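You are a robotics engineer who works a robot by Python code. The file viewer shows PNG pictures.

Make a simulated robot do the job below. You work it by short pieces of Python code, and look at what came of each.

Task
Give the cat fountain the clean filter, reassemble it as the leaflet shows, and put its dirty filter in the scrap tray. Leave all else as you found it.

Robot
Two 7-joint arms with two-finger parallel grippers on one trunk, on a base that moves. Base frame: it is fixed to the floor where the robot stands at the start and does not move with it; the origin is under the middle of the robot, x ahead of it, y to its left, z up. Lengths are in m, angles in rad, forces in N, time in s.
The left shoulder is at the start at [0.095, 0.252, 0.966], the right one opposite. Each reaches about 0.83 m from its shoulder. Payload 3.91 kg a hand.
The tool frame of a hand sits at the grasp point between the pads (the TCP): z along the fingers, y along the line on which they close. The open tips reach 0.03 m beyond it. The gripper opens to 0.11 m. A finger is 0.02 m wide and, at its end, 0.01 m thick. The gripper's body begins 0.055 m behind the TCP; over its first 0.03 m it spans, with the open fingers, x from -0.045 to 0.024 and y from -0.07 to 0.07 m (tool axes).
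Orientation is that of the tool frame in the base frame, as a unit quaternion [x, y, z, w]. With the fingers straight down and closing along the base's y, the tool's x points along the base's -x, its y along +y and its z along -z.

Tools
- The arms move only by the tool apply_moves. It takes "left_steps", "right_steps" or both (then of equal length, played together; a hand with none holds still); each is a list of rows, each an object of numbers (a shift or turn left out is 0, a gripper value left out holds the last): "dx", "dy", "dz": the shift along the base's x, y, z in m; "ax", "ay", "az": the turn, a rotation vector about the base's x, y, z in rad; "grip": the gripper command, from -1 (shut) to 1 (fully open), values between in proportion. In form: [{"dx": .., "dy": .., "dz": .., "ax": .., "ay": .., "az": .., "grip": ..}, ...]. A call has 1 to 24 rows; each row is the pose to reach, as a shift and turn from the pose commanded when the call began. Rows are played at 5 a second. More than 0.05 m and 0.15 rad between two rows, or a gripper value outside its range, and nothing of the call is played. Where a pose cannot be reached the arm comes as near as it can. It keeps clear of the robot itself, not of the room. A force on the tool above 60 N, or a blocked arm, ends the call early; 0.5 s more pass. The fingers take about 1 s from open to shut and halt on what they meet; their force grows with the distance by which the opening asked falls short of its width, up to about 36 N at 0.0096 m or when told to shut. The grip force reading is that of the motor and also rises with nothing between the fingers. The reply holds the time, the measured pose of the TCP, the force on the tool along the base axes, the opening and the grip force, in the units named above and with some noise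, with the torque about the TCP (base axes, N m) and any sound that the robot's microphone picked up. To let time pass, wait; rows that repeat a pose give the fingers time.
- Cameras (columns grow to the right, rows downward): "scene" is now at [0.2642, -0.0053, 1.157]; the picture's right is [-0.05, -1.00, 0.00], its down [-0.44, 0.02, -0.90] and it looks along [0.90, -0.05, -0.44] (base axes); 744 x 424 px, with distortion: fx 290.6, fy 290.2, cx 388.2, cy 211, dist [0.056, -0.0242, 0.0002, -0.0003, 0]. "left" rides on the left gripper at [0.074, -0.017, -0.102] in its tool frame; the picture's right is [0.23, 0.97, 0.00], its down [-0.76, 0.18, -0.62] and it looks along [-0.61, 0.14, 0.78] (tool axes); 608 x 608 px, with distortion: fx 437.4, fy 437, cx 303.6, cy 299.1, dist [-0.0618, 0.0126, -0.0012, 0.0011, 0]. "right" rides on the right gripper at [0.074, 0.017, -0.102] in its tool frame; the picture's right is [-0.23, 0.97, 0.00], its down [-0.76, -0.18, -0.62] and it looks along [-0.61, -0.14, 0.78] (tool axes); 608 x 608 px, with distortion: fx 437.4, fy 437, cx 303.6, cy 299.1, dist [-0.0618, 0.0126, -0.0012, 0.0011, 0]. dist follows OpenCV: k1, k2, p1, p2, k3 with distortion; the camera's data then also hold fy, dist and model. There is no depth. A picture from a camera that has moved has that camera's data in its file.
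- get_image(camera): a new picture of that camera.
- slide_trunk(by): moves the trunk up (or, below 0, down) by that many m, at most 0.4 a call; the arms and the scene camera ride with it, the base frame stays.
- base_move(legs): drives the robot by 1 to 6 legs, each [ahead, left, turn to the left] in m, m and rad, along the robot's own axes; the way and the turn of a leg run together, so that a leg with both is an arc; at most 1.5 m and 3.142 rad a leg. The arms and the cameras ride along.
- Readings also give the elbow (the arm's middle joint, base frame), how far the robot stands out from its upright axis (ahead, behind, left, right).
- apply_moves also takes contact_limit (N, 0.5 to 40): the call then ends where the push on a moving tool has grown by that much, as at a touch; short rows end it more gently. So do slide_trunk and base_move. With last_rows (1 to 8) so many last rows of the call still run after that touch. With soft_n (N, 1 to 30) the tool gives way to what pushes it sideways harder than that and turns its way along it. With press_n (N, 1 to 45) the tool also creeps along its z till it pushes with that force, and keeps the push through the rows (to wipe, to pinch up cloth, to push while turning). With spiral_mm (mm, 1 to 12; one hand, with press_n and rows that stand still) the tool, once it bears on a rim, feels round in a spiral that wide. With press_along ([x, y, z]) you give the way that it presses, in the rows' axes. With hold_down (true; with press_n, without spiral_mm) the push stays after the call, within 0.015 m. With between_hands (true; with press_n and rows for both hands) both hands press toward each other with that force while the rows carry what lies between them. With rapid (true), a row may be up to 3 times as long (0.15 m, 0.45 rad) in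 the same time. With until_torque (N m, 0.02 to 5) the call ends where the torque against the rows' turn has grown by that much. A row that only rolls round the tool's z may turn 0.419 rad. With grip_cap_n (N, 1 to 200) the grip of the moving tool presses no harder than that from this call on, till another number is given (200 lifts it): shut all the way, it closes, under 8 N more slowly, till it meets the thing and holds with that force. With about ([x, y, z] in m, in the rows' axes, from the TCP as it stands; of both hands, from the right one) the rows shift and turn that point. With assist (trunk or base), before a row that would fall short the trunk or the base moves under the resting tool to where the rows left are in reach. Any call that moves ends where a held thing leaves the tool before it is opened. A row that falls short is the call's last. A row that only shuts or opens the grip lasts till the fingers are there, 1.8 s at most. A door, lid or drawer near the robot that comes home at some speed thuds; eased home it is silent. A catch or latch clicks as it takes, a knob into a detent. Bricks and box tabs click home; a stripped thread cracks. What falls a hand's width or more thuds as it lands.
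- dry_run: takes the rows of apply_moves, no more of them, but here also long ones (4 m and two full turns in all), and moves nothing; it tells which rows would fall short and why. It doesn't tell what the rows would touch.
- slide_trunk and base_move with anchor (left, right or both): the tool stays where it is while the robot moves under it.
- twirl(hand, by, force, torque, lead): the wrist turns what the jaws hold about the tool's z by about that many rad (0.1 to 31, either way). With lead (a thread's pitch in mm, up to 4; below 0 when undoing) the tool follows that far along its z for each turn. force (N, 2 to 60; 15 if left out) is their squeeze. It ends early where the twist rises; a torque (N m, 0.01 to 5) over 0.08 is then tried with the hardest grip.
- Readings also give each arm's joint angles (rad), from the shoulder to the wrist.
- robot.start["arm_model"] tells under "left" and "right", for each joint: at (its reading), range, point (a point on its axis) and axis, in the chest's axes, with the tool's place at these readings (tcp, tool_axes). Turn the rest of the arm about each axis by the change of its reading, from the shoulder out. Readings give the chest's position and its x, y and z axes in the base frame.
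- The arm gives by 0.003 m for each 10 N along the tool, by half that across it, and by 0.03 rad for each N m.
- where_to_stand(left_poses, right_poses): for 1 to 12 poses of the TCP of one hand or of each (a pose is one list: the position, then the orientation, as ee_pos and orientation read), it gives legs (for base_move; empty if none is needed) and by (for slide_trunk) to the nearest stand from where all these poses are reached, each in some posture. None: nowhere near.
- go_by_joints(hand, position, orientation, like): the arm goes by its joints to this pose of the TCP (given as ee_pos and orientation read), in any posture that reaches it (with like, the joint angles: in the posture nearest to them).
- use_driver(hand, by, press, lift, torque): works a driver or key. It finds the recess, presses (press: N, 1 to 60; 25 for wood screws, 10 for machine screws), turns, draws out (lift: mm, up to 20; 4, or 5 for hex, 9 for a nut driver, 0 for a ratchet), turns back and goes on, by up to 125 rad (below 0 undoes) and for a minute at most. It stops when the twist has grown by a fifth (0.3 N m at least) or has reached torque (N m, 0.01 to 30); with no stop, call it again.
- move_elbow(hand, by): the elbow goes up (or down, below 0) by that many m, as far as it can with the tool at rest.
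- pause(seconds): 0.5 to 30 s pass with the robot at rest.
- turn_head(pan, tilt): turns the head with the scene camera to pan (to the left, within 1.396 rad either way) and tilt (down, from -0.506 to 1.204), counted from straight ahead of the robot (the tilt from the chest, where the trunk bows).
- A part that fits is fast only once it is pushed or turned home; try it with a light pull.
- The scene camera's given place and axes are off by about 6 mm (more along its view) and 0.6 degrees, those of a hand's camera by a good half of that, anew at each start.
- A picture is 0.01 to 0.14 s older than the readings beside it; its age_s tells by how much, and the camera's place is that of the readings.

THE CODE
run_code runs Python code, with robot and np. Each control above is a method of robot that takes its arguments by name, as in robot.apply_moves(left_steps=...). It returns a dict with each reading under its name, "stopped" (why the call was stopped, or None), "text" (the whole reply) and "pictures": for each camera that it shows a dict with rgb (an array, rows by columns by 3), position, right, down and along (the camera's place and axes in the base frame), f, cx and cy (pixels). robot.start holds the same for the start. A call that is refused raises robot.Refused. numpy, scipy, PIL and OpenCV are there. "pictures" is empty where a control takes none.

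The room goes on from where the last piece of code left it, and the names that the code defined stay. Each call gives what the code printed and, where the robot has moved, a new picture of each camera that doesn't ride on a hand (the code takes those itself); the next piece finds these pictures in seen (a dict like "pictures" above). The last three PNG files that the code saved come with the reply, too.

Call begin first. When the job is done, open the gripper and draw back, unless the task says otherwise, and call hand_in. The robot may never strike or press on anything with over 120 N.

Request:
begin()

```text
The code runs in /workdir/runs/start0.
time_s: 0.0
left_ee_pos: [0.4318, 0.0159, 1.1127]
left_orientation: [0.0, 1.0, 0.0, 0.0]
left_force: [0.0, 0.6, -0.2]
left_moment: [-0.01, 0.0, 0.0]
left_grip_width: 0.1099
left_finger_force: 0.0
left_joint angles: [2.819, 0.176, -1.285, 1.384, 2.128, -2.011, 1.422]
left_elbow: [0.3668, 0.2784, 1.1586]
right_ee_pos: [0.3615, -0.3414, 1.0652]
right_orientation: [-0.001, 1.0, 0.0, 0.0]
right_force: [0.1, -0.1, 0.3]
right_moment: [-0.01, 0.0, -0.02]
right_grip_width: 0.11
right_finger_force: 0.1
right_joint angles: [0.675, 2.204, 0.571, 1.972, 2.395, -1.756, 0.668]
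right_elbow: [0.1159, -0.5095, 1.178]
trunk travel left (down, up): [-0.225, 0.289]
robot x, y, heading: [0.0016, -0.0015, 0.002]
stands out: [0.479, 0.323, 0.354, 0.592]
chest position: [0.0791, 0.0001, 0.9788]
chest axes: [[0.7927, 0.0, -0.6096], [0.0, 1.0, 0.0], [0.6096, 0.0, 0.7927]]
head pan, tilt: [-0.054, 0.456]
at 0 s; pictures: scene
```

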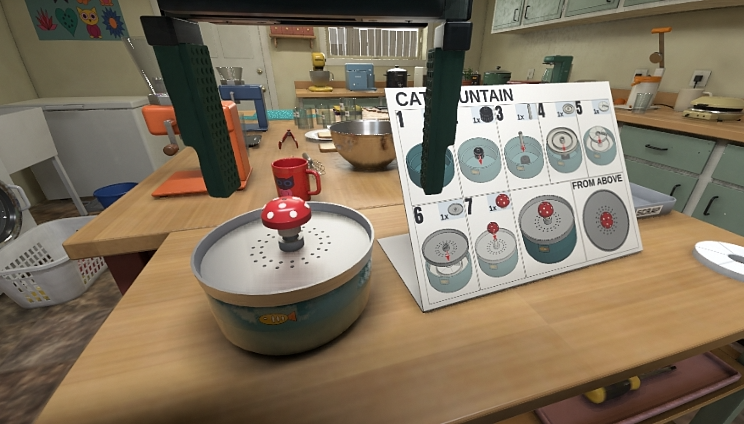

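```python
import numpy as np, cv2, json
from PIL import Image
print(robot.start.keys())
print(robot.start['arm_model'])
def save(p,name,scale=1,crop=None):
    im=p['rgb'] if isinstance(p,dict) else p
    if crop: im=im[crop[1]:crop[3],crop[0]:crop[2]]
    if scale!=1: im=cv2.resize(im,None,fx=scale,fy=scale,interpolation=cv2.INTER_CUBIC)
    Image.fromarray(im).save(name)
r=robot.get_image(camera='scene'); print(r.keys()); print(r['text'])
s0=r['pictures']['scene']; print({k:v for k,v in s0.items() if k!='rgb'})
save(s0,'leaf.png',4,(370,70,670,320))
r=robot.get_image(camera='left'); save(r['pictures']['left'],'l.png')
r=robot.get_image(camera='right'); save(r['pictures']['right'],'r.png')
```

```text
dict_keys(['stopped', 'text', 'time_s', 'left_ee_pos', 'left_orientation', 'left_force', 'left_moment', 'left_grip_width', 'left_finger_force', 'left_joint angles', 'left_elbow', 'right_ee_pos', 'right_orientation', 'right_force', 'right_moment', 'right_grip_width', 'right_finger_force', 'right_joint angles', 'right_elbow', 'trunk travel left (down, up)', 'robot x, y, heading', 'stands out', 'chest position', 'chest axes', 'head pan, tilt', 'pictures', 'arm_model'])
{'left': {'at': [2.81853, 0.17593, -1.28369, 1.38352, 2.12773, -2.0101, 1.42192], 'range': [[-1.15192, 2.96706], [-0.40143, 2.56563], [-2.56563, 2.56563], [0.03491, 2.51327], [-2.86234, 2.86234], [-2.00713, 2.00713], [-3.00197, 3.00197]], 'point': [[0.02, 0.182, 0.0], [0.02, 0.252, 0.0], [0.0512, 0.2695, 0.0932], [0.1176, 0.2819, 0.3182], [0.1129, 0.2043, 0.3854], [0.0809, 0.0173, 0.4729], [0.1145, 0.0173, 0.4293]], 'axis': [[0.0, -1.0, 0.0], [-0.9482, 0.0, 0.3175], [-0.3126, -0.175, -0.9336], [0.9252, -0.2788, -0.2576], [0.1533, 0.8952, -0.4184], [-0.7837, -0.1478, -0.6033], [-0.6099, -0.0002, 0.7925]], 'slides':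 [False, False, False, False, False, False, False], 'tcp': [0.1968, 0.0174, 0.3223], 'tool_axes': [[-0.7925, 0.0005, -0.6099], [0.0003, 1.0, 0.0005], [0.6099, 0.0002, -0.7925]]}, 'right': {'at': [0.67544, 2.20383, 0.57072, 1.97222, 2.39424, -1.7565, 0.66829], 'range': [[-1.15192, 2.96706], [-0.40143, 2.56563], [-2.56563, 2.56563], [0.03491, 2.51327], [-2.86234, 2.86234], [-2.00713, 2.00713], [-3.00197, 3.00197]], 'point': [[0.02, -0.182, 0.0], [0.02, -0.252, 0.0], [-0.0169, -0.3325, 0.0461], [-0.0916, -0.5107, 0.1796], [-0.0483, -0.4694, 0.2632], [0.0558, -0.3421, 0.392], [0.0894, -0.3421, 0.3485]], 'axis': [[0.0, -1.0, 0.0], [-0.7804, 0.0, -0.6253], [-0.3699, -0.8063, 0.4617], [-0.8459, 0.4978, 0.1916], [0.4983, 0.6092, 0.6169], [0.4911, -0.7847, 0.3783], [0.6103, 0.0, -0.7922]], 'slides': [False, False, False, False, False, False, False], 'tcp': [0.1717, -0.3421, 0.2415], 'tool_axes': [[-0.7922, -0.0003, -0.6103], [-0.0002, 1.0, -0.0002], [0.6103, 0.0, -0.7922]]}}
dict_keys(['stopped', 'text', 'taken', 'pictures'])
taken
{'position': array([ 0.2642, -0.0053,  1.157 ]), 'right': array([-0.0546, -0.9985,  0.    ]), 'down': array([-0.4391,  0.024 , -0.8981]), 'along': array([ 0.8968, -0.049 , -0.4397]), 'f': 290.6, 'cx': 388.2, 'cy': 211.0, 'fy': 290.2, 'dist': array([ 0.056 , -0.0242,  0.0002, -0.0003,  0.    ]), 'model': 'radial', 'age_s': 0.092}
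at 0 s; pictures: leaf.png, l.png, r.png
```

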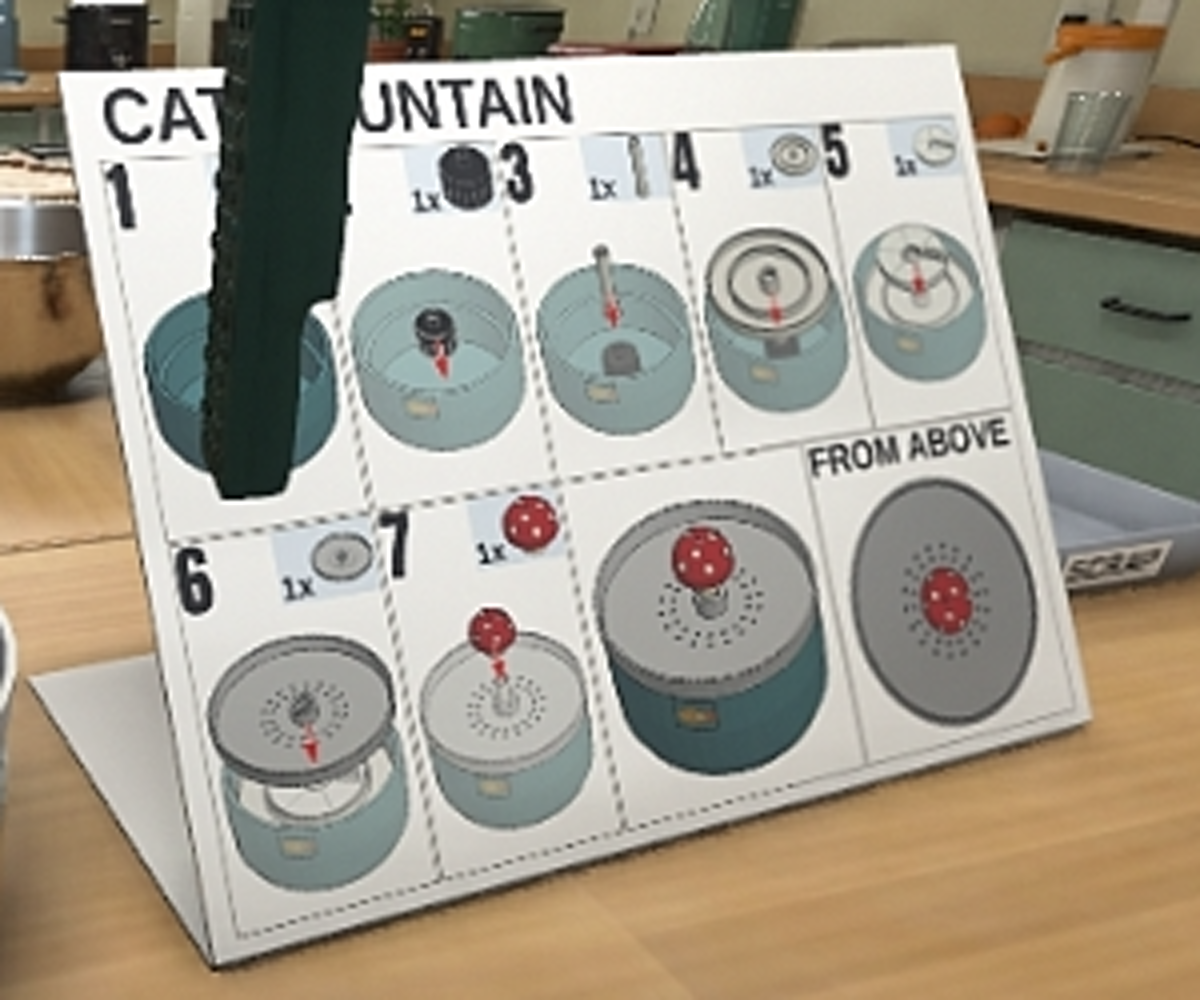

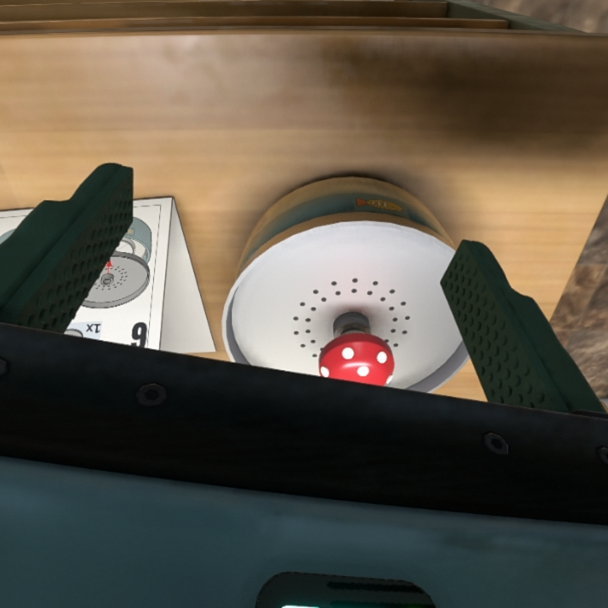

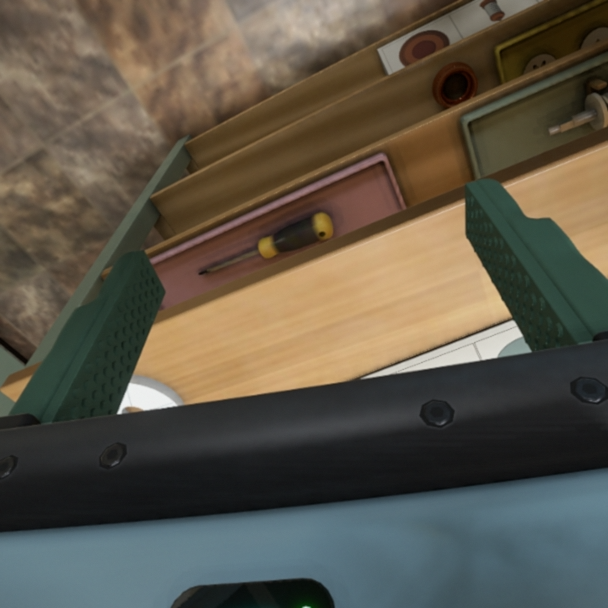

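```python
from scipy.spatial.transform import Rotation as Rot
def ray(p,u,v):
    K=np.array([[p['f'],0,p['cx']],[0,p.get('fy',p['f']),p['cy']],[0,0,1]])
    xy=cv2.undistortPoints(np.array([[[u,v]]],float),K,np.array(p['dist'],float))[0,0]
    d=np.array(p['right'])*xy[0]+np.array(p['down'])*xy[1]+np.array(p['along'])
    return np.array(p['position']),d/np.linalg.norm(d)
def onz(p,u,v,z):
    o,d=ray(p,u,v); return o+d*(z-o[2])/d[2]
def proj(p,P):
    P=np.atleast_2d(np.array(P,float))-np.array(p['position'])
    c=np.stack([P@np.array(p['right']),P@np.array(p['down']),P@np.array(p['along'])],1)
    K=np.array([[p['f'],0,p['cx']],[0,p.get('fy',p['f']),p['cy']],[0,0,1]])
    uv,_=cv2.projectPoints(c,np.zeros(3),np.zeros(3),K,np.array(p['dist'],float))
    return uv[:,0]
def tri(obs):
    A=np.zeros((3,3));b=np.zeros(3);rs=[]
    for p,u,v in obs:
        o,d=ray(p,u,v);M=np.eye(3)-np.outer(d,d);A+=M;b+=M@o;rs.append((o,M))
    X=np.linalg.solve(A,b)
    return X,[round(float(np.linalg.norm(M@(X-o))),4) for o,M in rs]
def shot(c): return robot.get_image(camera=c)['pictures'][c]
l0=shot('left'); r0=shot('right')
r=robot.turn_head(pan=-0.8,tilt=0.55); print(r['text'])
s1=shot('scene'); save(s1,'a.png',2)
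r=robot.turn_head(pan=-0.1,tilt=0.95)
s2=shot('scene'); save(s2,'b.png',2)
r=robot.turn_head(pan=0.4,tilt=0.6)
s3=shot('scene'); save(s3,'c.png',2)
```

```text
time_s: 1.2
left_ee_pos: [0.4318, 0.0158, 1.1127]
left_orientation: [0.0, 1.0, 0.0, 0.0]
left_force: [0.3, -0.6, 0.1]
left_moment: [0.0, -0.01, 0.01]
left_grip_width: 0.1099
left_finger_force: 0.1
left_joint angles: [2.819, 0.176, -1.285, 1.384, 2.128, -2.011, 1.422]
left_elbow: [0.3668, 0.2784, 1.1586]
right_ee_pos: [0.3615, -0.3414, 1.0652]
right_orientation: [-0.001, 1.0, 0.0, 0.0]
right_force: [0.3, 0.8, 0.0]
right_moment: [0.02, 0.02, -0.02]
right_grip_width: 0.11
right_finger_force: 0.0
right_joint angles: [0.675, 2.204, 0.571, 1.972, 2.395, -1.756, 0.668]
right_elbow: [0.1159, -0.5095, 1.178]
trunk travel left (down, up): [-0.225, 0.289]
robot x, y, heading: [0.0016, -0.0015, 0.002]
stands out: [0.479, 0.323, 0.354, 0.592]
chest position: [0.0791, 0.0001, 0.9788]
chest axes: [[0.7927, 0.0, -0.6096], [0.0, 1.0, 0.0], [0.6096, 0.0, 0.7927]]
head pan, tilt: [-0.323, 0.49]
cut short: leg 1
at 4 s; pictures: scene, a.png, b.png, c.png
```

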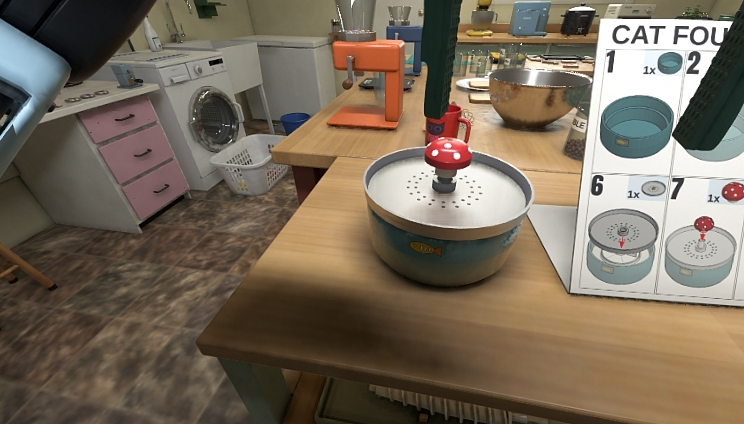

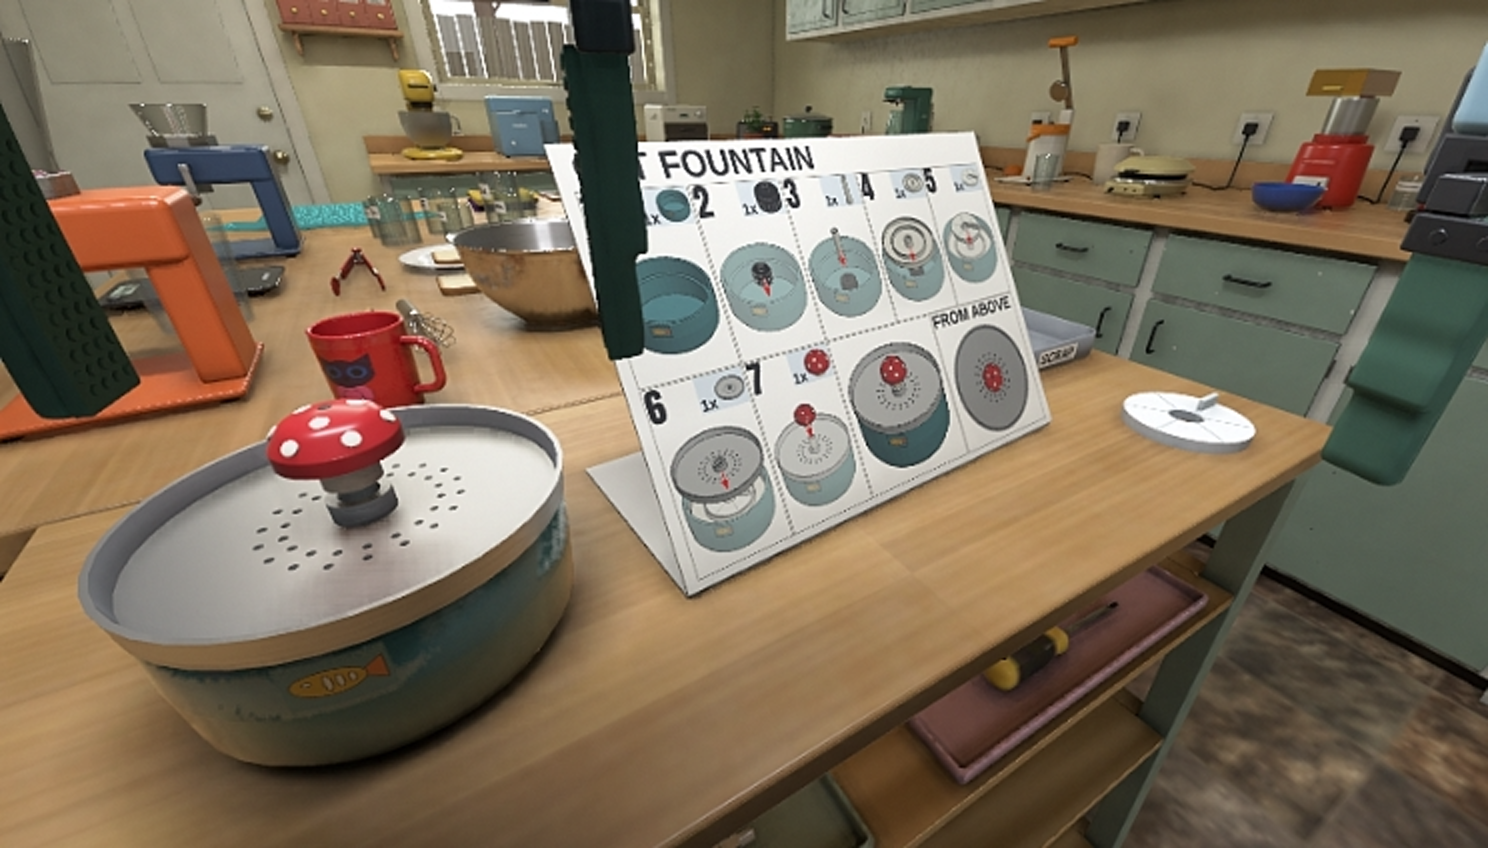

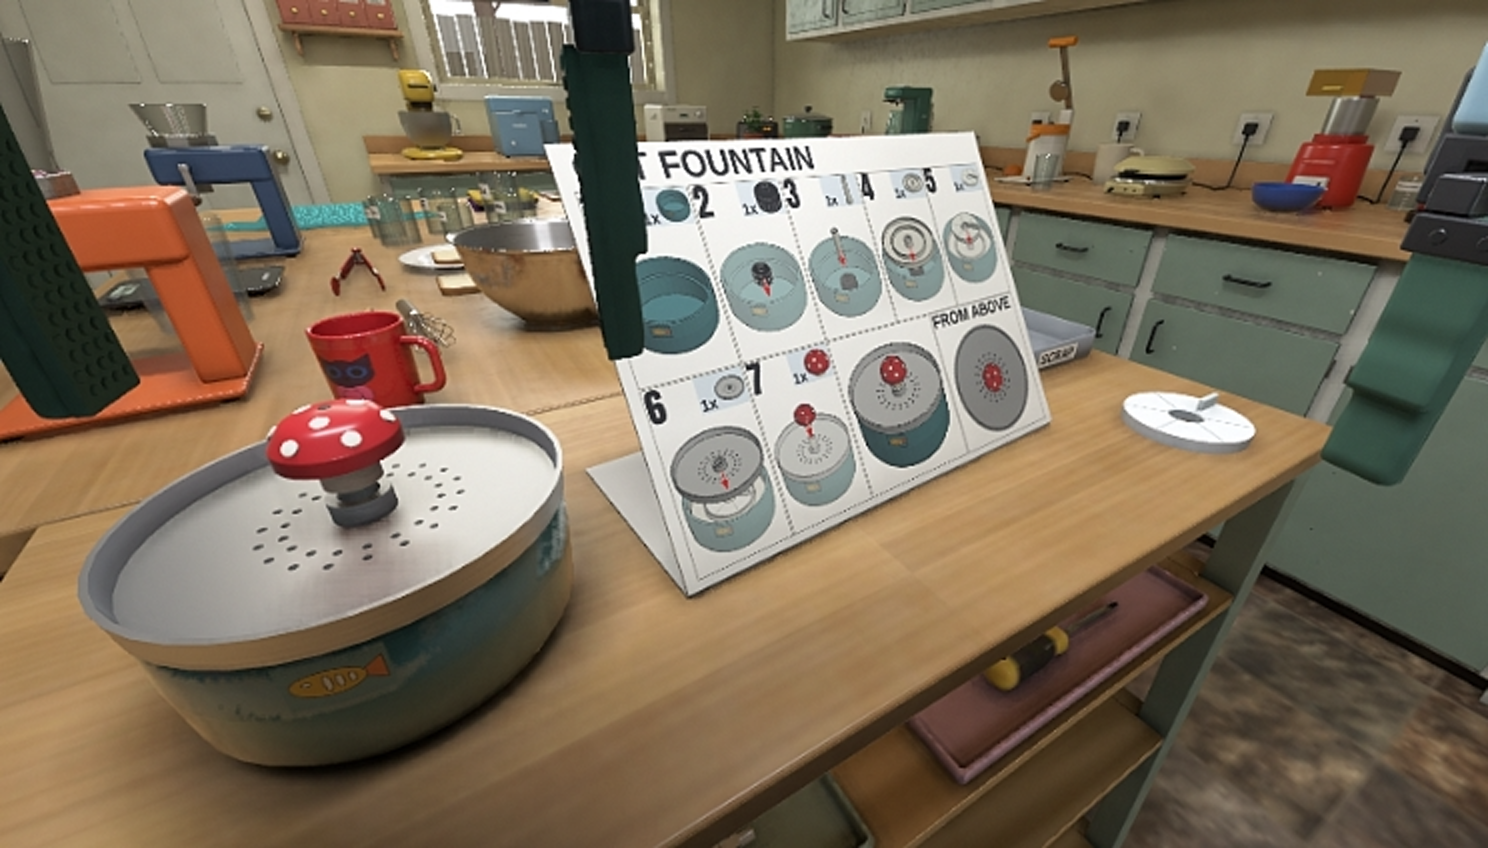

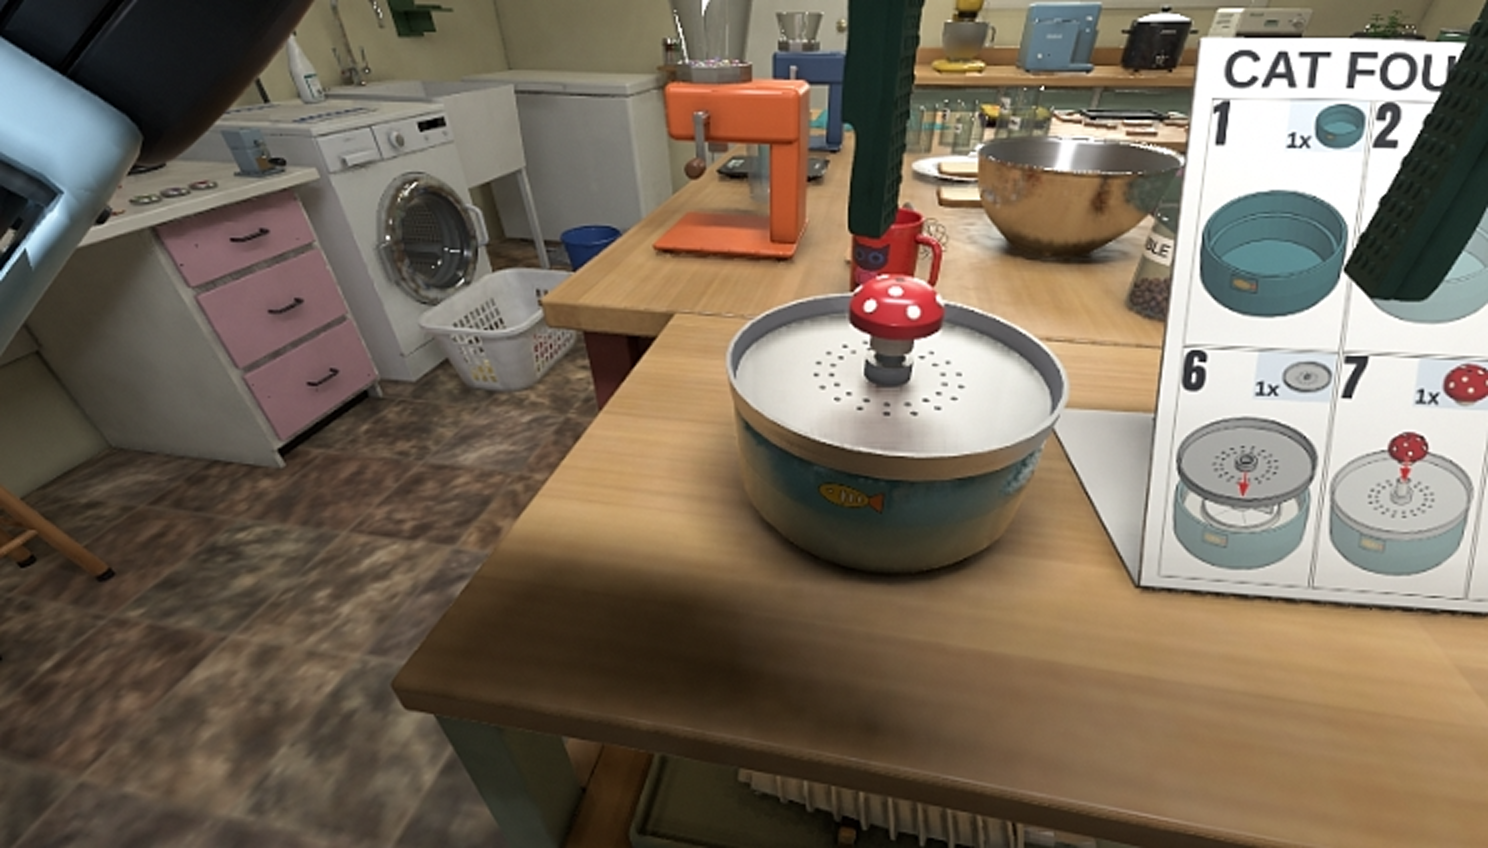

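```python
print(r['text'])
for p in (s0,s1,s3,l0,r0): print(p['position'],p['along'])
X,e=tri([(s0,424,312),(s3,570,293),(l0,173,197),(s1,344.5,298)]);print('leaf corner',X,e)
X,e=tri([(s0,378,239),(l0,216,351),(s1,293,234)]);print('leaf back corner',X,e)
X,e=tri([(s0,291,243),(s3,444,186),(l0,351,323),(s1,181,254)]);print('hub',X,e)
X,e=tri([(s0,278,319),(s3,425,248),(l0,378,205),(s1,168,340)]);print('fish',X,e)
```

```text
time_s: 3.7
left_ee_pos: [0.4318, 0.0158, 1.1127]
left_orientation: [0.0, 1.0, 0.0, 0.0]
left_force: [-0.5, -0.2, -0.4]
left_moment: [0.0, 0.01, 0.0]
left_grip_width: 0.1099
left_finger_force: 0.0
left_joint angles: [2.819, 0.176, -1.285, 1.384, 2.128, -2.011, 1.422]
left_elbow: [0.3668, 0.2784, 1.1586]
right_ee_pos: [0.3615, -0.3414, 1.0652]
right_orientation: [-0.001, 1.0, 0.0, 0.0]
right_force: [-0.2, -0.5, 0.3]
right_moment: [-0.03, 0.01, -0.01]
right_grip_width: 0.11
right_finger_force: 0.0
right_joint angles: [0.675, 2.204, 0.571, 1.972, 2.395, -1.756, 0.668]
right_elbow: [0.1159, -0.5095, 1.178]
trunk travel left (down, up): [-0.225, 0.289]
robot x, y, heading: [0.0016, -0.0015, 0.002]
stands out: [0.479, 0.323, 0.354, 0.592]
chest position: [0.0791, 0.0001, 0.9788]
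chest axes: [[0.7927, 0.0, -0.6096], [0.0, 1.0, 0.0], [0.6096, 0.0, 0.7927]]
head pan, tilt: [0.398, 0.602]
[ 0.2642 -0.0053  1.157 ] [ 0.8968 -0.049  -0.4397]
[ 0.2586 -0.0306  1.1537] [ 0.8367 -0.2805 -0.4703]
[0.2532 0.0362 1.1431] [ 0.76    0.3199 -0.5658]
[3.5710e-01 1.0000e-04 1.2154e+00] [ 0.6084  0.1403 -0.7811]
[ 0.288  -0.3259  1.1666] [ 0.6061 -0.1416 -0.7826]
leaf corner [ 0.53611974 -0.06647444  0.88122827] [0.0013, 0.0017, 0.0035, 0.0015]
leaf back corner [ 0.69656366 -0.01273012  0.89228727] [0.0018, 0.0031, 0.0015]
hub [0.56259208 0.09071157 0.97022707] [0.0027, 0.0027, 0.0065, 0.0018]
fish [0.47800652 0.08716614 0.94023461] [0.0016, 0.0021, 0.0063, 0.0028]
at 4 s; pictures: none, as the robot has not moved
```

```python
ST={'r':r}
def upd(r):
    if 'left_ee_pos' in r: ST['r']=r
    return r
def pose(h):
    r=ST['r']; return np.array(r[h+'_ee_pos'],float),Rot.from_quat(r[h+'_orientation'])
def brief(r,h=None):
    for k in ([h] if h else ['left','right']):
        print(k,'pos',r[k+'_ee_pos'],'q',r[k+'_orientation'],'F',r[k+'_force'],'M',r[k+'_moment'],'w',r[k+'_grip_width'],'ff',r[k+'_finger_force'])
    known=('time_s','left_','right_','trunk travel','robot x','stands out','chest ','head pan')
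    ex=[l for l in r['text'].split('\n') if not l.startswith(known)]
    print('  t',r['time_s'],'stopped',r['stopped'],ex)
DOWN=Rot.from_quat([0,1,0,0])
def ori(yaw=0,pitch=0,roll=0):
    # yaw about z (deg), pitch>0: fingers lean forward
    return Rot.from_euler('z',yaw,degrees=True)*Rot.from_euler('y',-pitch,degrees=True)*Rot.from_euler('x',roll,degrees=True)*DOWN
def mkrows(d,rv,step=0.04,astep=0.12,grip=None,n=None):
    if n is None: n=max(1,int(np.ceil(max(np.linalg.norm(d)/step,np.linalg.norm(rv)/astep))))
    rows=[]
    for i in range(1,n+1):
        t=i/n; row=dict(dx=float(d[0]*t),dy=float(d[1]*t),dz=float(d[2]*t),ax=float(rv[0]*t),ay=float(rv[1]*t),az=float(rv[2]*t))
        if grip is not None: row['grip']=grip
        rows.append(row)
    return rows
def delta(h,P=None,R=None):
    p,q=pose(h)
    d=np.zeros(3) if P is None else np.array(P,float)-p
    rv=np.zeros(3) if R is None else (R*q.inv()).as_rotvec()
    return d,rv
def rel(h,d=(0,0,0),rv=(0,0,0),step=0.04,astep=0.12,grip=None,hold=0,quiet=False,**kw):
    d=np.array(d,float);rv=np.array(rv,float)
    n=max(1,int(np.ceil(max(np.linalg.norm(d)/step,np.linalg.norm(rv)/astep))))
    k=int(np.ceil((n+hold)/24))
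    for j in range(k):
        rows=mkrows(d/k,rv/k,grip=grip,n=min(24-hold,int(np.ceil(n/k))))
        if j==k-1: rows+= [dict(rows[-1])]*hold
        r=upd(robot.apply_moves(**{h+'_steps':rows},**kw))
        if r['stopped']: break
    if not quiet or r['stopped']: brief(r,h)
    return r
def go(h,P=None,R=None,**kw):
    d,rv=delta(h,P,R); return rel(h,d,rv,**kw)
def dry(h,P=None,R=None):
    d,rv=delta(h,P,R)
    n=min(24,max(1,int(np.ceil(max(np.linalg.norm(d)/0.04,np.linalg.norm(rv)/0.12)))))
    print(h,P,robot.dry_run(**{h+'_steps':mkrows(d,rv,n=n)})['text'])
def grip(h,g,**kw):
    r=upd(robot.apply_moves(**{h+'_steps':[{'grip':g}]},**kw)); brief(r,h); return r
def gw(w): return w/0.11*2-1
dry('left',[0.5,0.2,1.13],DOWN)
dry('left',[0.563,0.09,1.02],DOWN)
dry('left',[0.563,0.09,0.93],DOWN)
dry('right',[0.52,-0.52,1.1],DOWN)
dry('right',[0.52,-0.52,0.91],DOWN)
print(onz(s1,594,208,0.89),onz(s1,530,178,0.885),onz(s1,660,222,0.885),onz(s3,197,343,0.885),onz(s3,336,157,0.885),onz(s1,545,174,0.885))
print(onz(s1,525,212,0.885),onz(s1,400,357,0.885))
```

```text
left [0.5, 0.2, 1.13] left hand would fall short: row 5 (row 5: joint 1, 6 at its end (1 is at the shoulder); short by 0.02 m and 0.0 rad; the last pose is in reach with the trunk moved by 0.05 m; with assist the robot looks for a place from which the rows are in reach)
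left [0.563, 0.09, 1.02] every row is in reach
left [0.563, 0.09, 0.93] every row is in reach
right [0.52, -0.52, 1.1] every row is in reach
right [0.52, -0.52, 0.91] every row is in reach
[ 0.61347157 -0.56791171  0.89      ] [ 0.78976304 -0.57699201  0.885     ] [ 0.54270514 -0.63834353  0.885     ] [0.33079756 0.26167939 0.885     ] [0.74531272 0.36470713 0.885     ] [ 0.79978772 -0.63173596  0.885     ]
[ 0.64873744 -0.44033609  0.885     ] [ 0.43672701 -0.10284364  0.885     ]
at 4 s; pictures: scene
```

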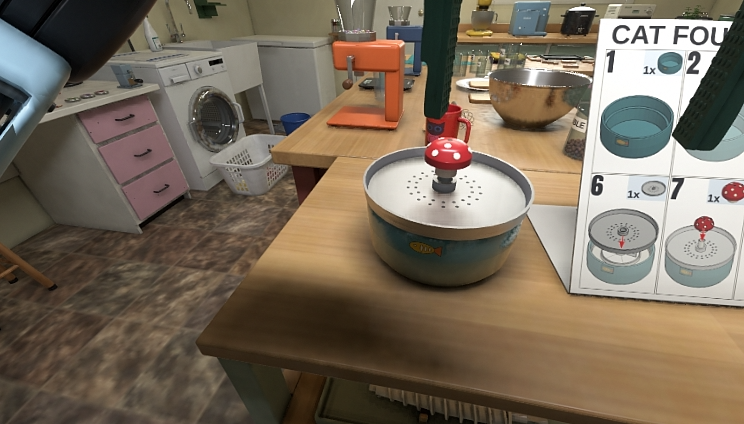

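```python
r=upd(robot.slide_trunk(by=0.15)); print(r['text'])
```

```text
time_s: 6.0
left_ee_pos: [0.4325, 0.0189, 1.2632]
left_orientation: [0.001, 1.0, 0.0, 0.0]
left_force: [-0.1, 0.3, -0.6]
left_moment: [-0.01, 0.03, 0.01]
left_grip_width: 0.1099
left_finger_force: 0.0
left_joint angles: [2.693, 0.154, -1.349, 1.269, 2.114, -2.007, 1.309]
left_elbow: [0.337, 0.272, 1.3086]
right_ee_pos: [0.3636, -0.3436, 1.2139]
right_orientation: [-0.001, 1.0, 0.001, 0.001]
right_force: [0.2, -0.4, 0.3]
right_moment: [0.02, -0.02, -0.04]
right_grip_width: 0.11
right_finger_force: 0.0
right_joint angles: [0.482, 2.286, 0.529, 1.887, 2.409, -1.707, 0.586]
right_elbow: [0.1, -0.4927, 1.3387]
trunk travel left (down, up): [-0.375, 0.139]
robot x, y, heading: [0.0017, -0.0015, 0.002]
stands out: [0.477, 0.299, 0.346, 0.574]
chest position: [0.0522, -0.0009, 1.1207]
chest axes: [[0.875, 0.0, -0.4842], [0.0, 1.0, 0.0], [0.4842, 0.0, 0.875]]
head pan, tilt: [0.398, 0.602]
at 6 s; pictures: scene
```

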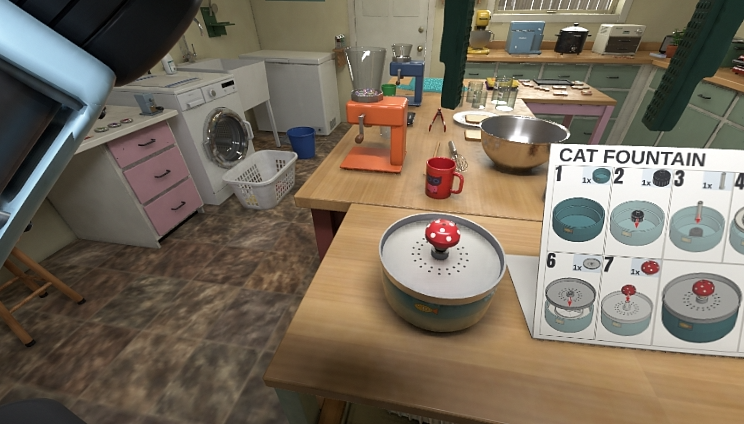

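```python
s4=shot('scene')
dry('left',[0.53,0.13,1.13],DOWN)
dry('left',[0.563,0.09,0.93],DOWN)
dry('left',[0.42,0.15,0.9],DOWN)
dry('right',[0.6,-0.56,0.91],DOWN)
dry('right',[0.55,-0.53,1.1],DOWN)
dry('right',[0.563,0.09,0.96],DOWN)
dry('right',[0.85,-0.5,0.95],DOWN)
dry('right',[0.46,-0.30,1.08],ori(13,25))
```

```text
left [0.53, 0.13, 1.13] every row is in reach
left [0.563, 0.09, 0.93] every row is in reach
left [0.42, 0.15, 0.9] every row is in reach
right [0.6, -0.56, 0.91] every row is in reach
right [0.55, -0.53, 1.1] every row is in reach
right [0.563, 0.09, 0.96] right hand would fall short: row 7, 8, 9, 10, 11, 12, 13, 14 (row 7: joint 2 at its end (1 is at the shoulder); short by 0.005 m and 0.0 rad; another posture of the arm reaches the last pose; with assist the robot looks for a place from which the rows are in reach)
right [0.85, -0.5, 0.95] right hand would fall short: row 10, 11, 12, 13, 14, 15 (row 10: joint 2 at its end (1 is at the shoulder); short by 0.036 m and 0.0 rad; no clear posture reaches the last pose from here; it does with the base 0.3 m ahead and 0.0 to the left; with assist the robot looks for a place from which the rows are in reach)
right [0.46, -0.3, 1.08] every row is in reach
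at 6 s; pictures: scene
```

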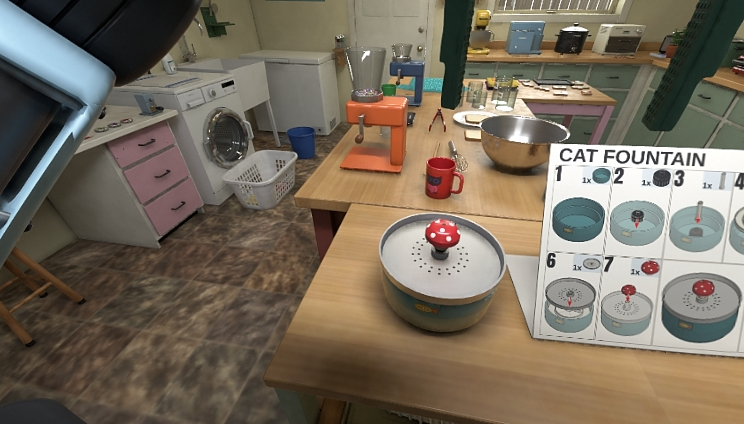

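```python
X,e=tri([(s0,386,88),(s3,600,19),(s4,551,144),(s1,272.5,72)]);print('leaf top left',X,e)
X,e=tri([(s0,424,312),(s3,570,293),(l0,173,197),(s1,344.5,298),(s4,533,338)]);print('leaf corner',X,e)
go('left',[0.53,0.13,1.13],DOWN)
go('right',[0.56,-0.55,1.1],DOWN)
l1=shot('left');r1=shot('right');save(l1,'l.png',1.5);save(r1,'r.png',1.5)
r=upd(robot.turn_head(pan=-0.4,tilt=0.6)); print(r['text'])
s5=shot('scene');save(s5,'a.png',2)
```

```text
leaf top left [ 0.68411968 -0.02412022  1.13275247] [0.0012, 0.001, 0.0003, 0.0013]
leaf corner [ 0.53699802 -0.06640071  0.88067619] [0.0011, 0.0016, 0.0038, 0.0012, 0.0015]
left pos [0.5298, 0.1313, 1.1301] q [0.001, 1.0, 0.0, 0.0] F [-0.2, -0.3, -0.5] M [0.01, -0.05, 0.03] w 0.1099 ff 0.1
  t 7.5 stopped None ["left joints allow a turn about the tool's z of: [4.014, -2.269]"]
right pos [0.5587, -0.5473, 1.1] q [-0.001, 1.0, 0.0, 0.0] F [0.2, -0.1, 0.9] M [-0.05, 0.01, 0.0] w 0.11 ff 0.1
  t 9.6 stopped None ["right joints allow a turn about the tool's z of: [3.316, -2.793]"]
time_s: 11.1
left_ee_pos: [0.5292, 0.1316, 1.1298]
left_orientation: [0.001, 1.0, 0.0, 0.0]
left_force: [0.2, -0.1, 0.0]
left_moment: [0.02, 0.0, -0.01]
left_grip_width: 0.1099
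left_finger_force: 0.1
left_joint angles: [2.48, 0.456, -1.532, 1.447, 1.911, -1.822, 1.042]
left_elbow: [0.3566, 0.3743, 1.2353]
right_ee_pos: [0.5583, -0.5469, 1.1005]
right_orientation: [0.0, 1.0, 0.0, 0.001]
right_force: [0.0, -0.5, 0.5]
right_moment: [0.01, -0.02, 0.0]
right_grip_width: 0.11
right_finger_force: 0.1
right_joint angles: [-0.267, 2.342, 0.527, 0.935, 2.224, -1.587, -0.145]
right_elbow: [0.2567, -0.4781, 1.2678]
trunk travel left (down, up): [-0.375, 0.139]
robot x, y, heading: [0.0016, -0.0015, 0.002]
stands out: [0.603, 0.3, 0.439, 0.617]
chest position: [0.0521, -0.0009, 1.1206]
chest axes: [[0.8749, 0.0, -0.4843], [0.0, 1.0, 0.0], [0.4843, 0.0, 0.8749]]
head pan, tilt: [-0.4, 0.602]
at 11 s; pictures: scene, l.png, r.png, a.png
```

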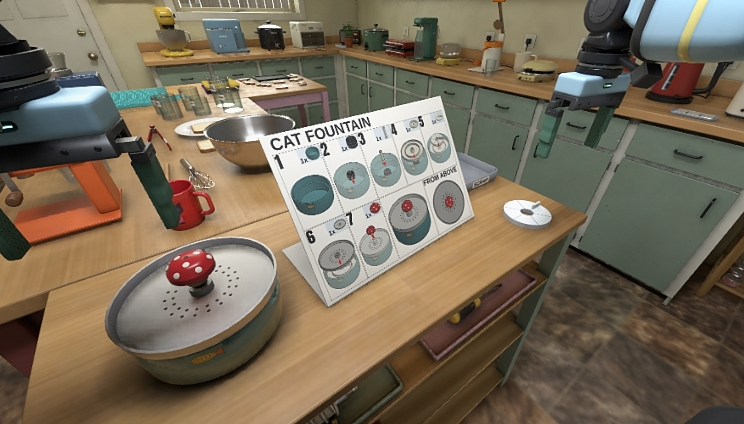

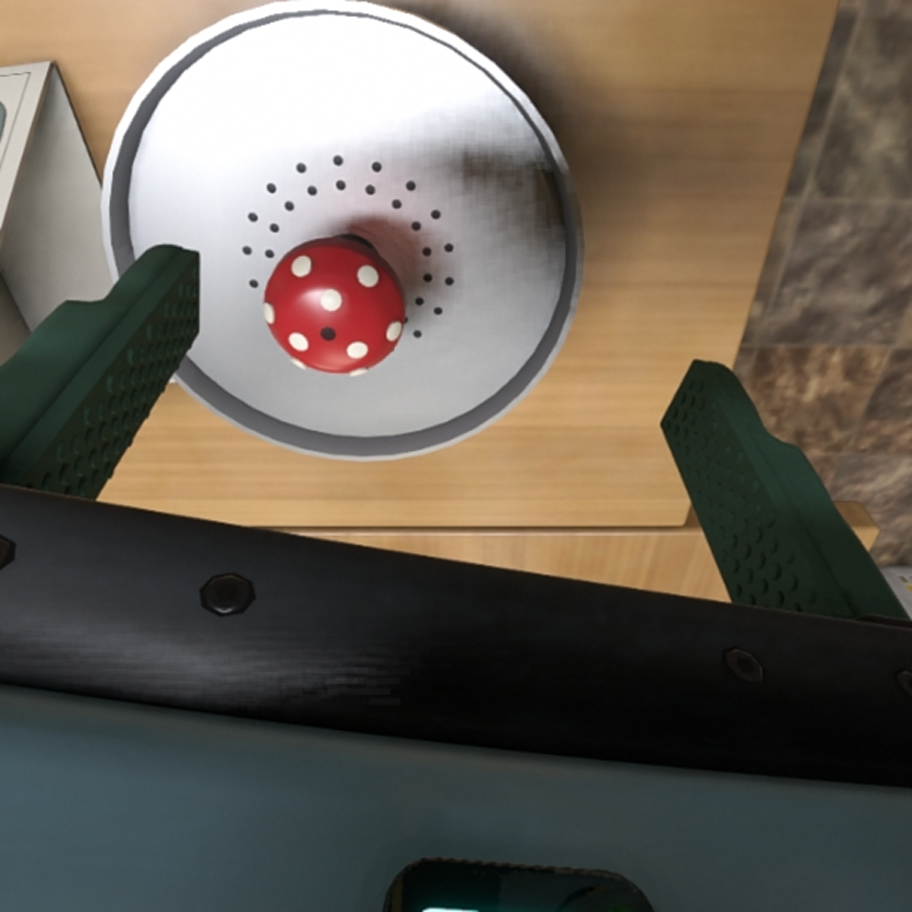

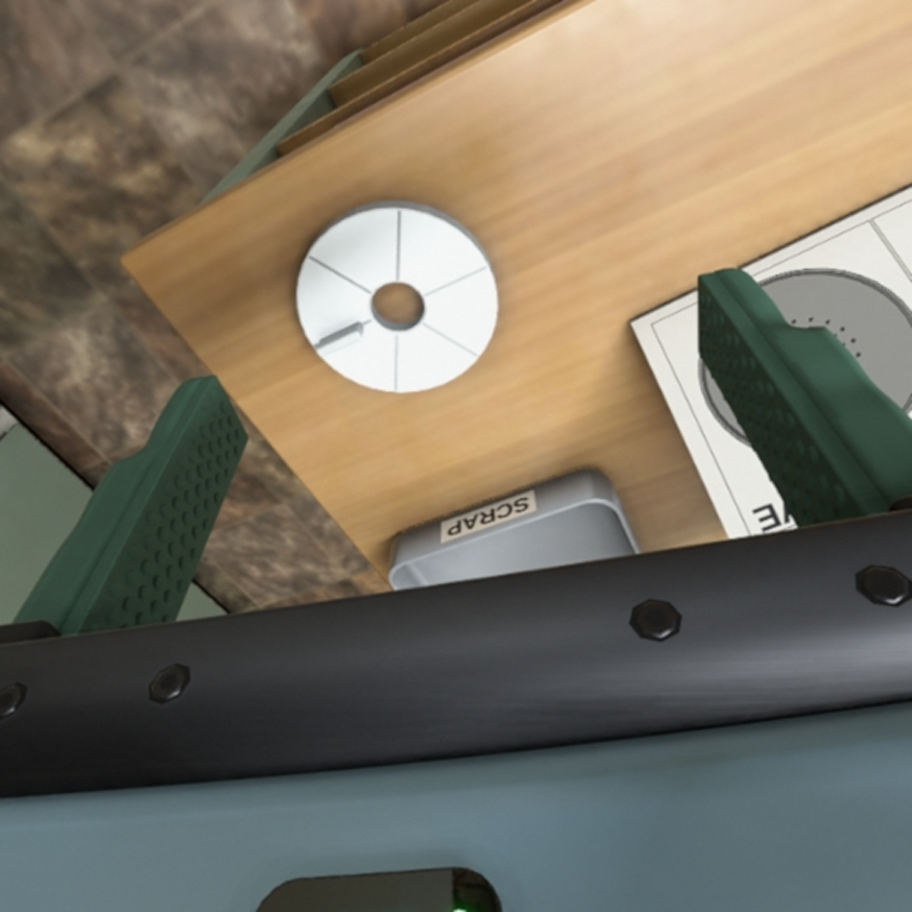

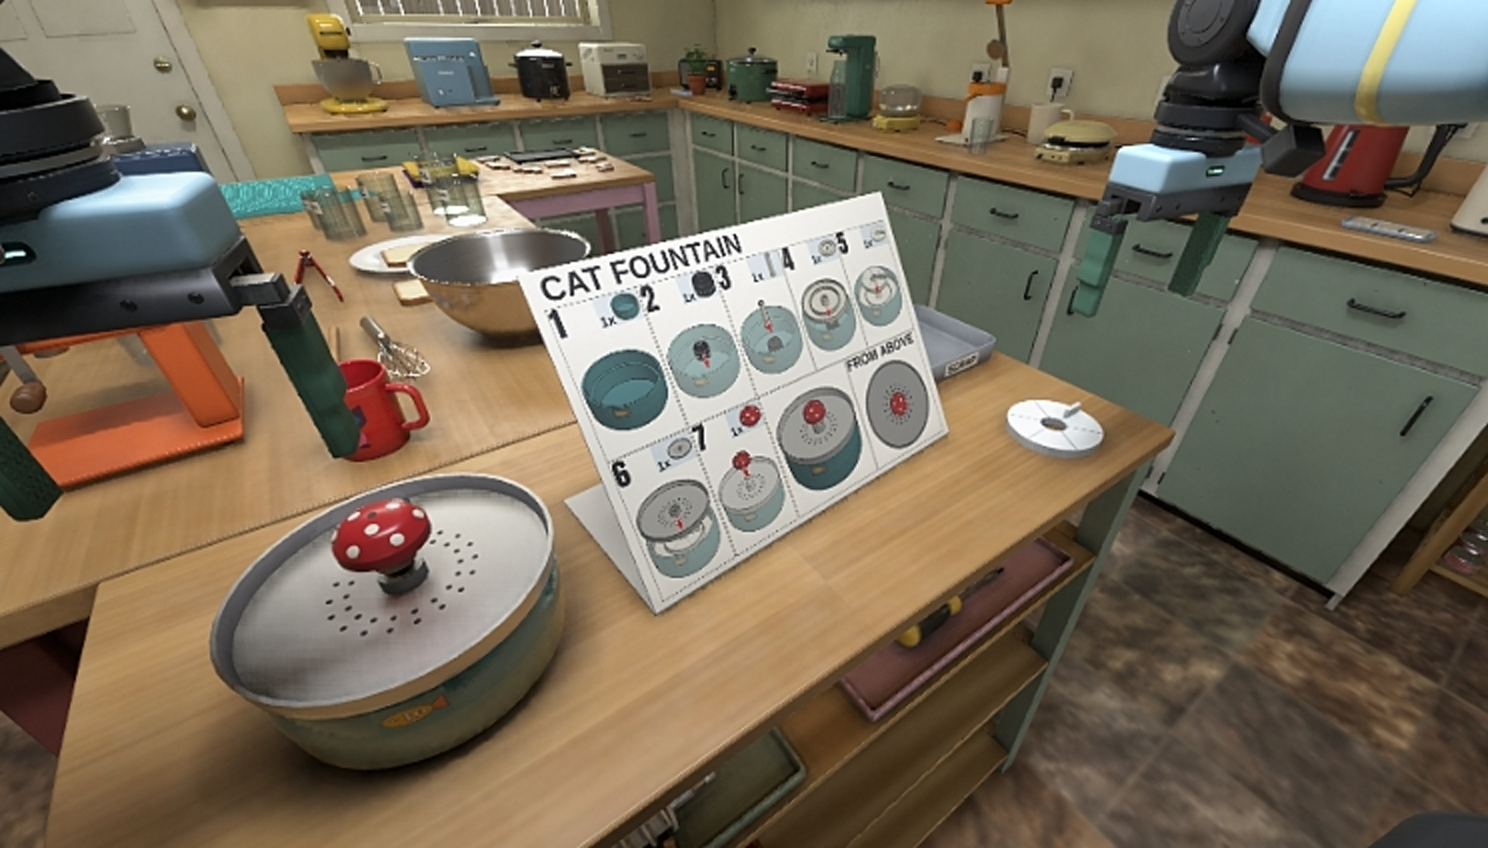

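```python
CAM={'left':np.array([0.074,-0.017,-0.102]),'right':np.array([0.074,0.017,-0.102])}
R=ori(18,37); c=np.array([0.72,-0.34,1.052])+0.225*np.array([-0.82,-0.237,0.52])
P=c-R.apply(CAM['right']); print(P)
dry('right',[0.53,-0.45,1.15],R)
dry('right',P,R)
```

```text
[ 0.65534053 -0.37226131  1.13207349]
right [0.53, -0.45, 1.15] every row is in reach
right [ 0.65534053 -0.37226131  1.13207349] every row is in reach
at 11 s; pictures: scene
```

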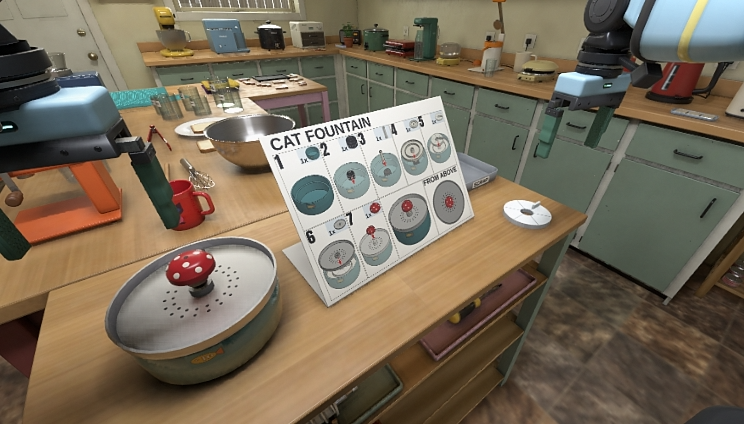

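```python
go('right',[0.53,-0.45,1.15],R)
go('right',P,R)
r2=shot('right'); save(r2['rgb'][:400][::-1,::-1].copy(),'r.png',2.5)
```

```text
right pos [0.5293, -0.4529, 1.1517] q [-0.15, 0.937, 0.047, 0.312] F [0.7, -0.3, 0.0] M [-0.01, -0.02, 0.01] w 0.11 ff 0.0
  t 12.7 stopped None ["right joints allow a turn about the tool's z of: [3.491, -2.967]"]
right pos [0.6573, -0.3723, 1.1295] q [-0.147, 0.937, 0.051, 0.312] F [0.3, -0.8, 0.0] M [0.01, -0.01, -0.03] w 0.11 ff 0.0
  t 14.0 stopped None ["right joints allow a turn about the tool's z of: [3.316, -2.967]"]
at 14 s; pictures: scene, r.png
```

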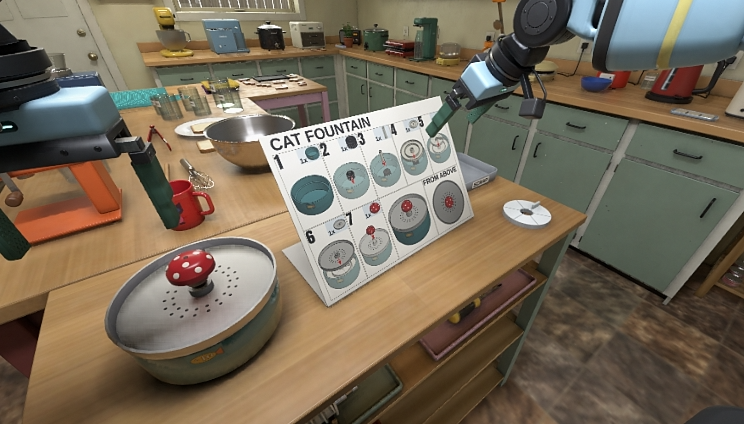

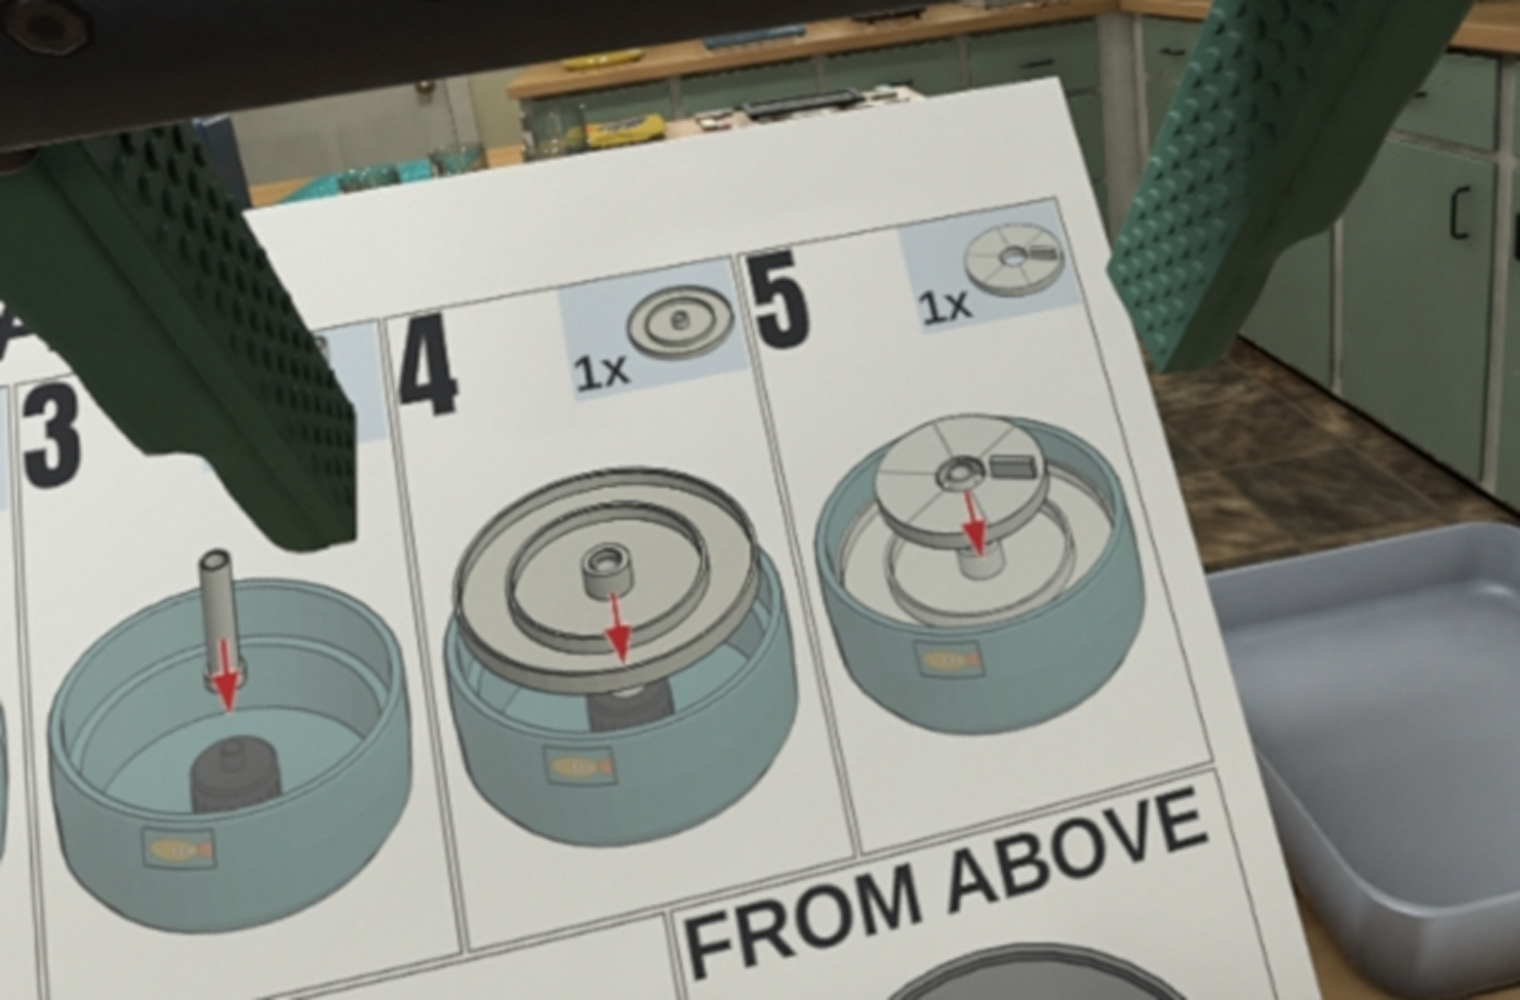

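```python
u=np.array([0.277,-0.961,0]);v=np.array([0.498,0.142,0.854])
P2=P-0.17*u-0.09*v; print(P2)
dry('right',P2,R)
go('right',P2,R)
r3=shot('right'); save(r3['rgb'][:400][::-1,::-1].copy(),'r.png',2.5)
```

```text
[ 0.56343053 -0.22167131  1.05521349]
right [ 0.56343053 -0.22167131  1.05521349] every row is in reach
right pos [0.5652, -0.2218, 1.0559] q [-0.147, 0.937, 0.05, 0.314] F [-1.1, 0.4, -0.9] M [0.03, 0.01, 0.01] w 0.11 ff 0.1
  t 15.6 stopped None ["right joints allow a turn about the tool's z of: [2.094, -3.84]"]
at 16 s; pictures: scene, r.png
```

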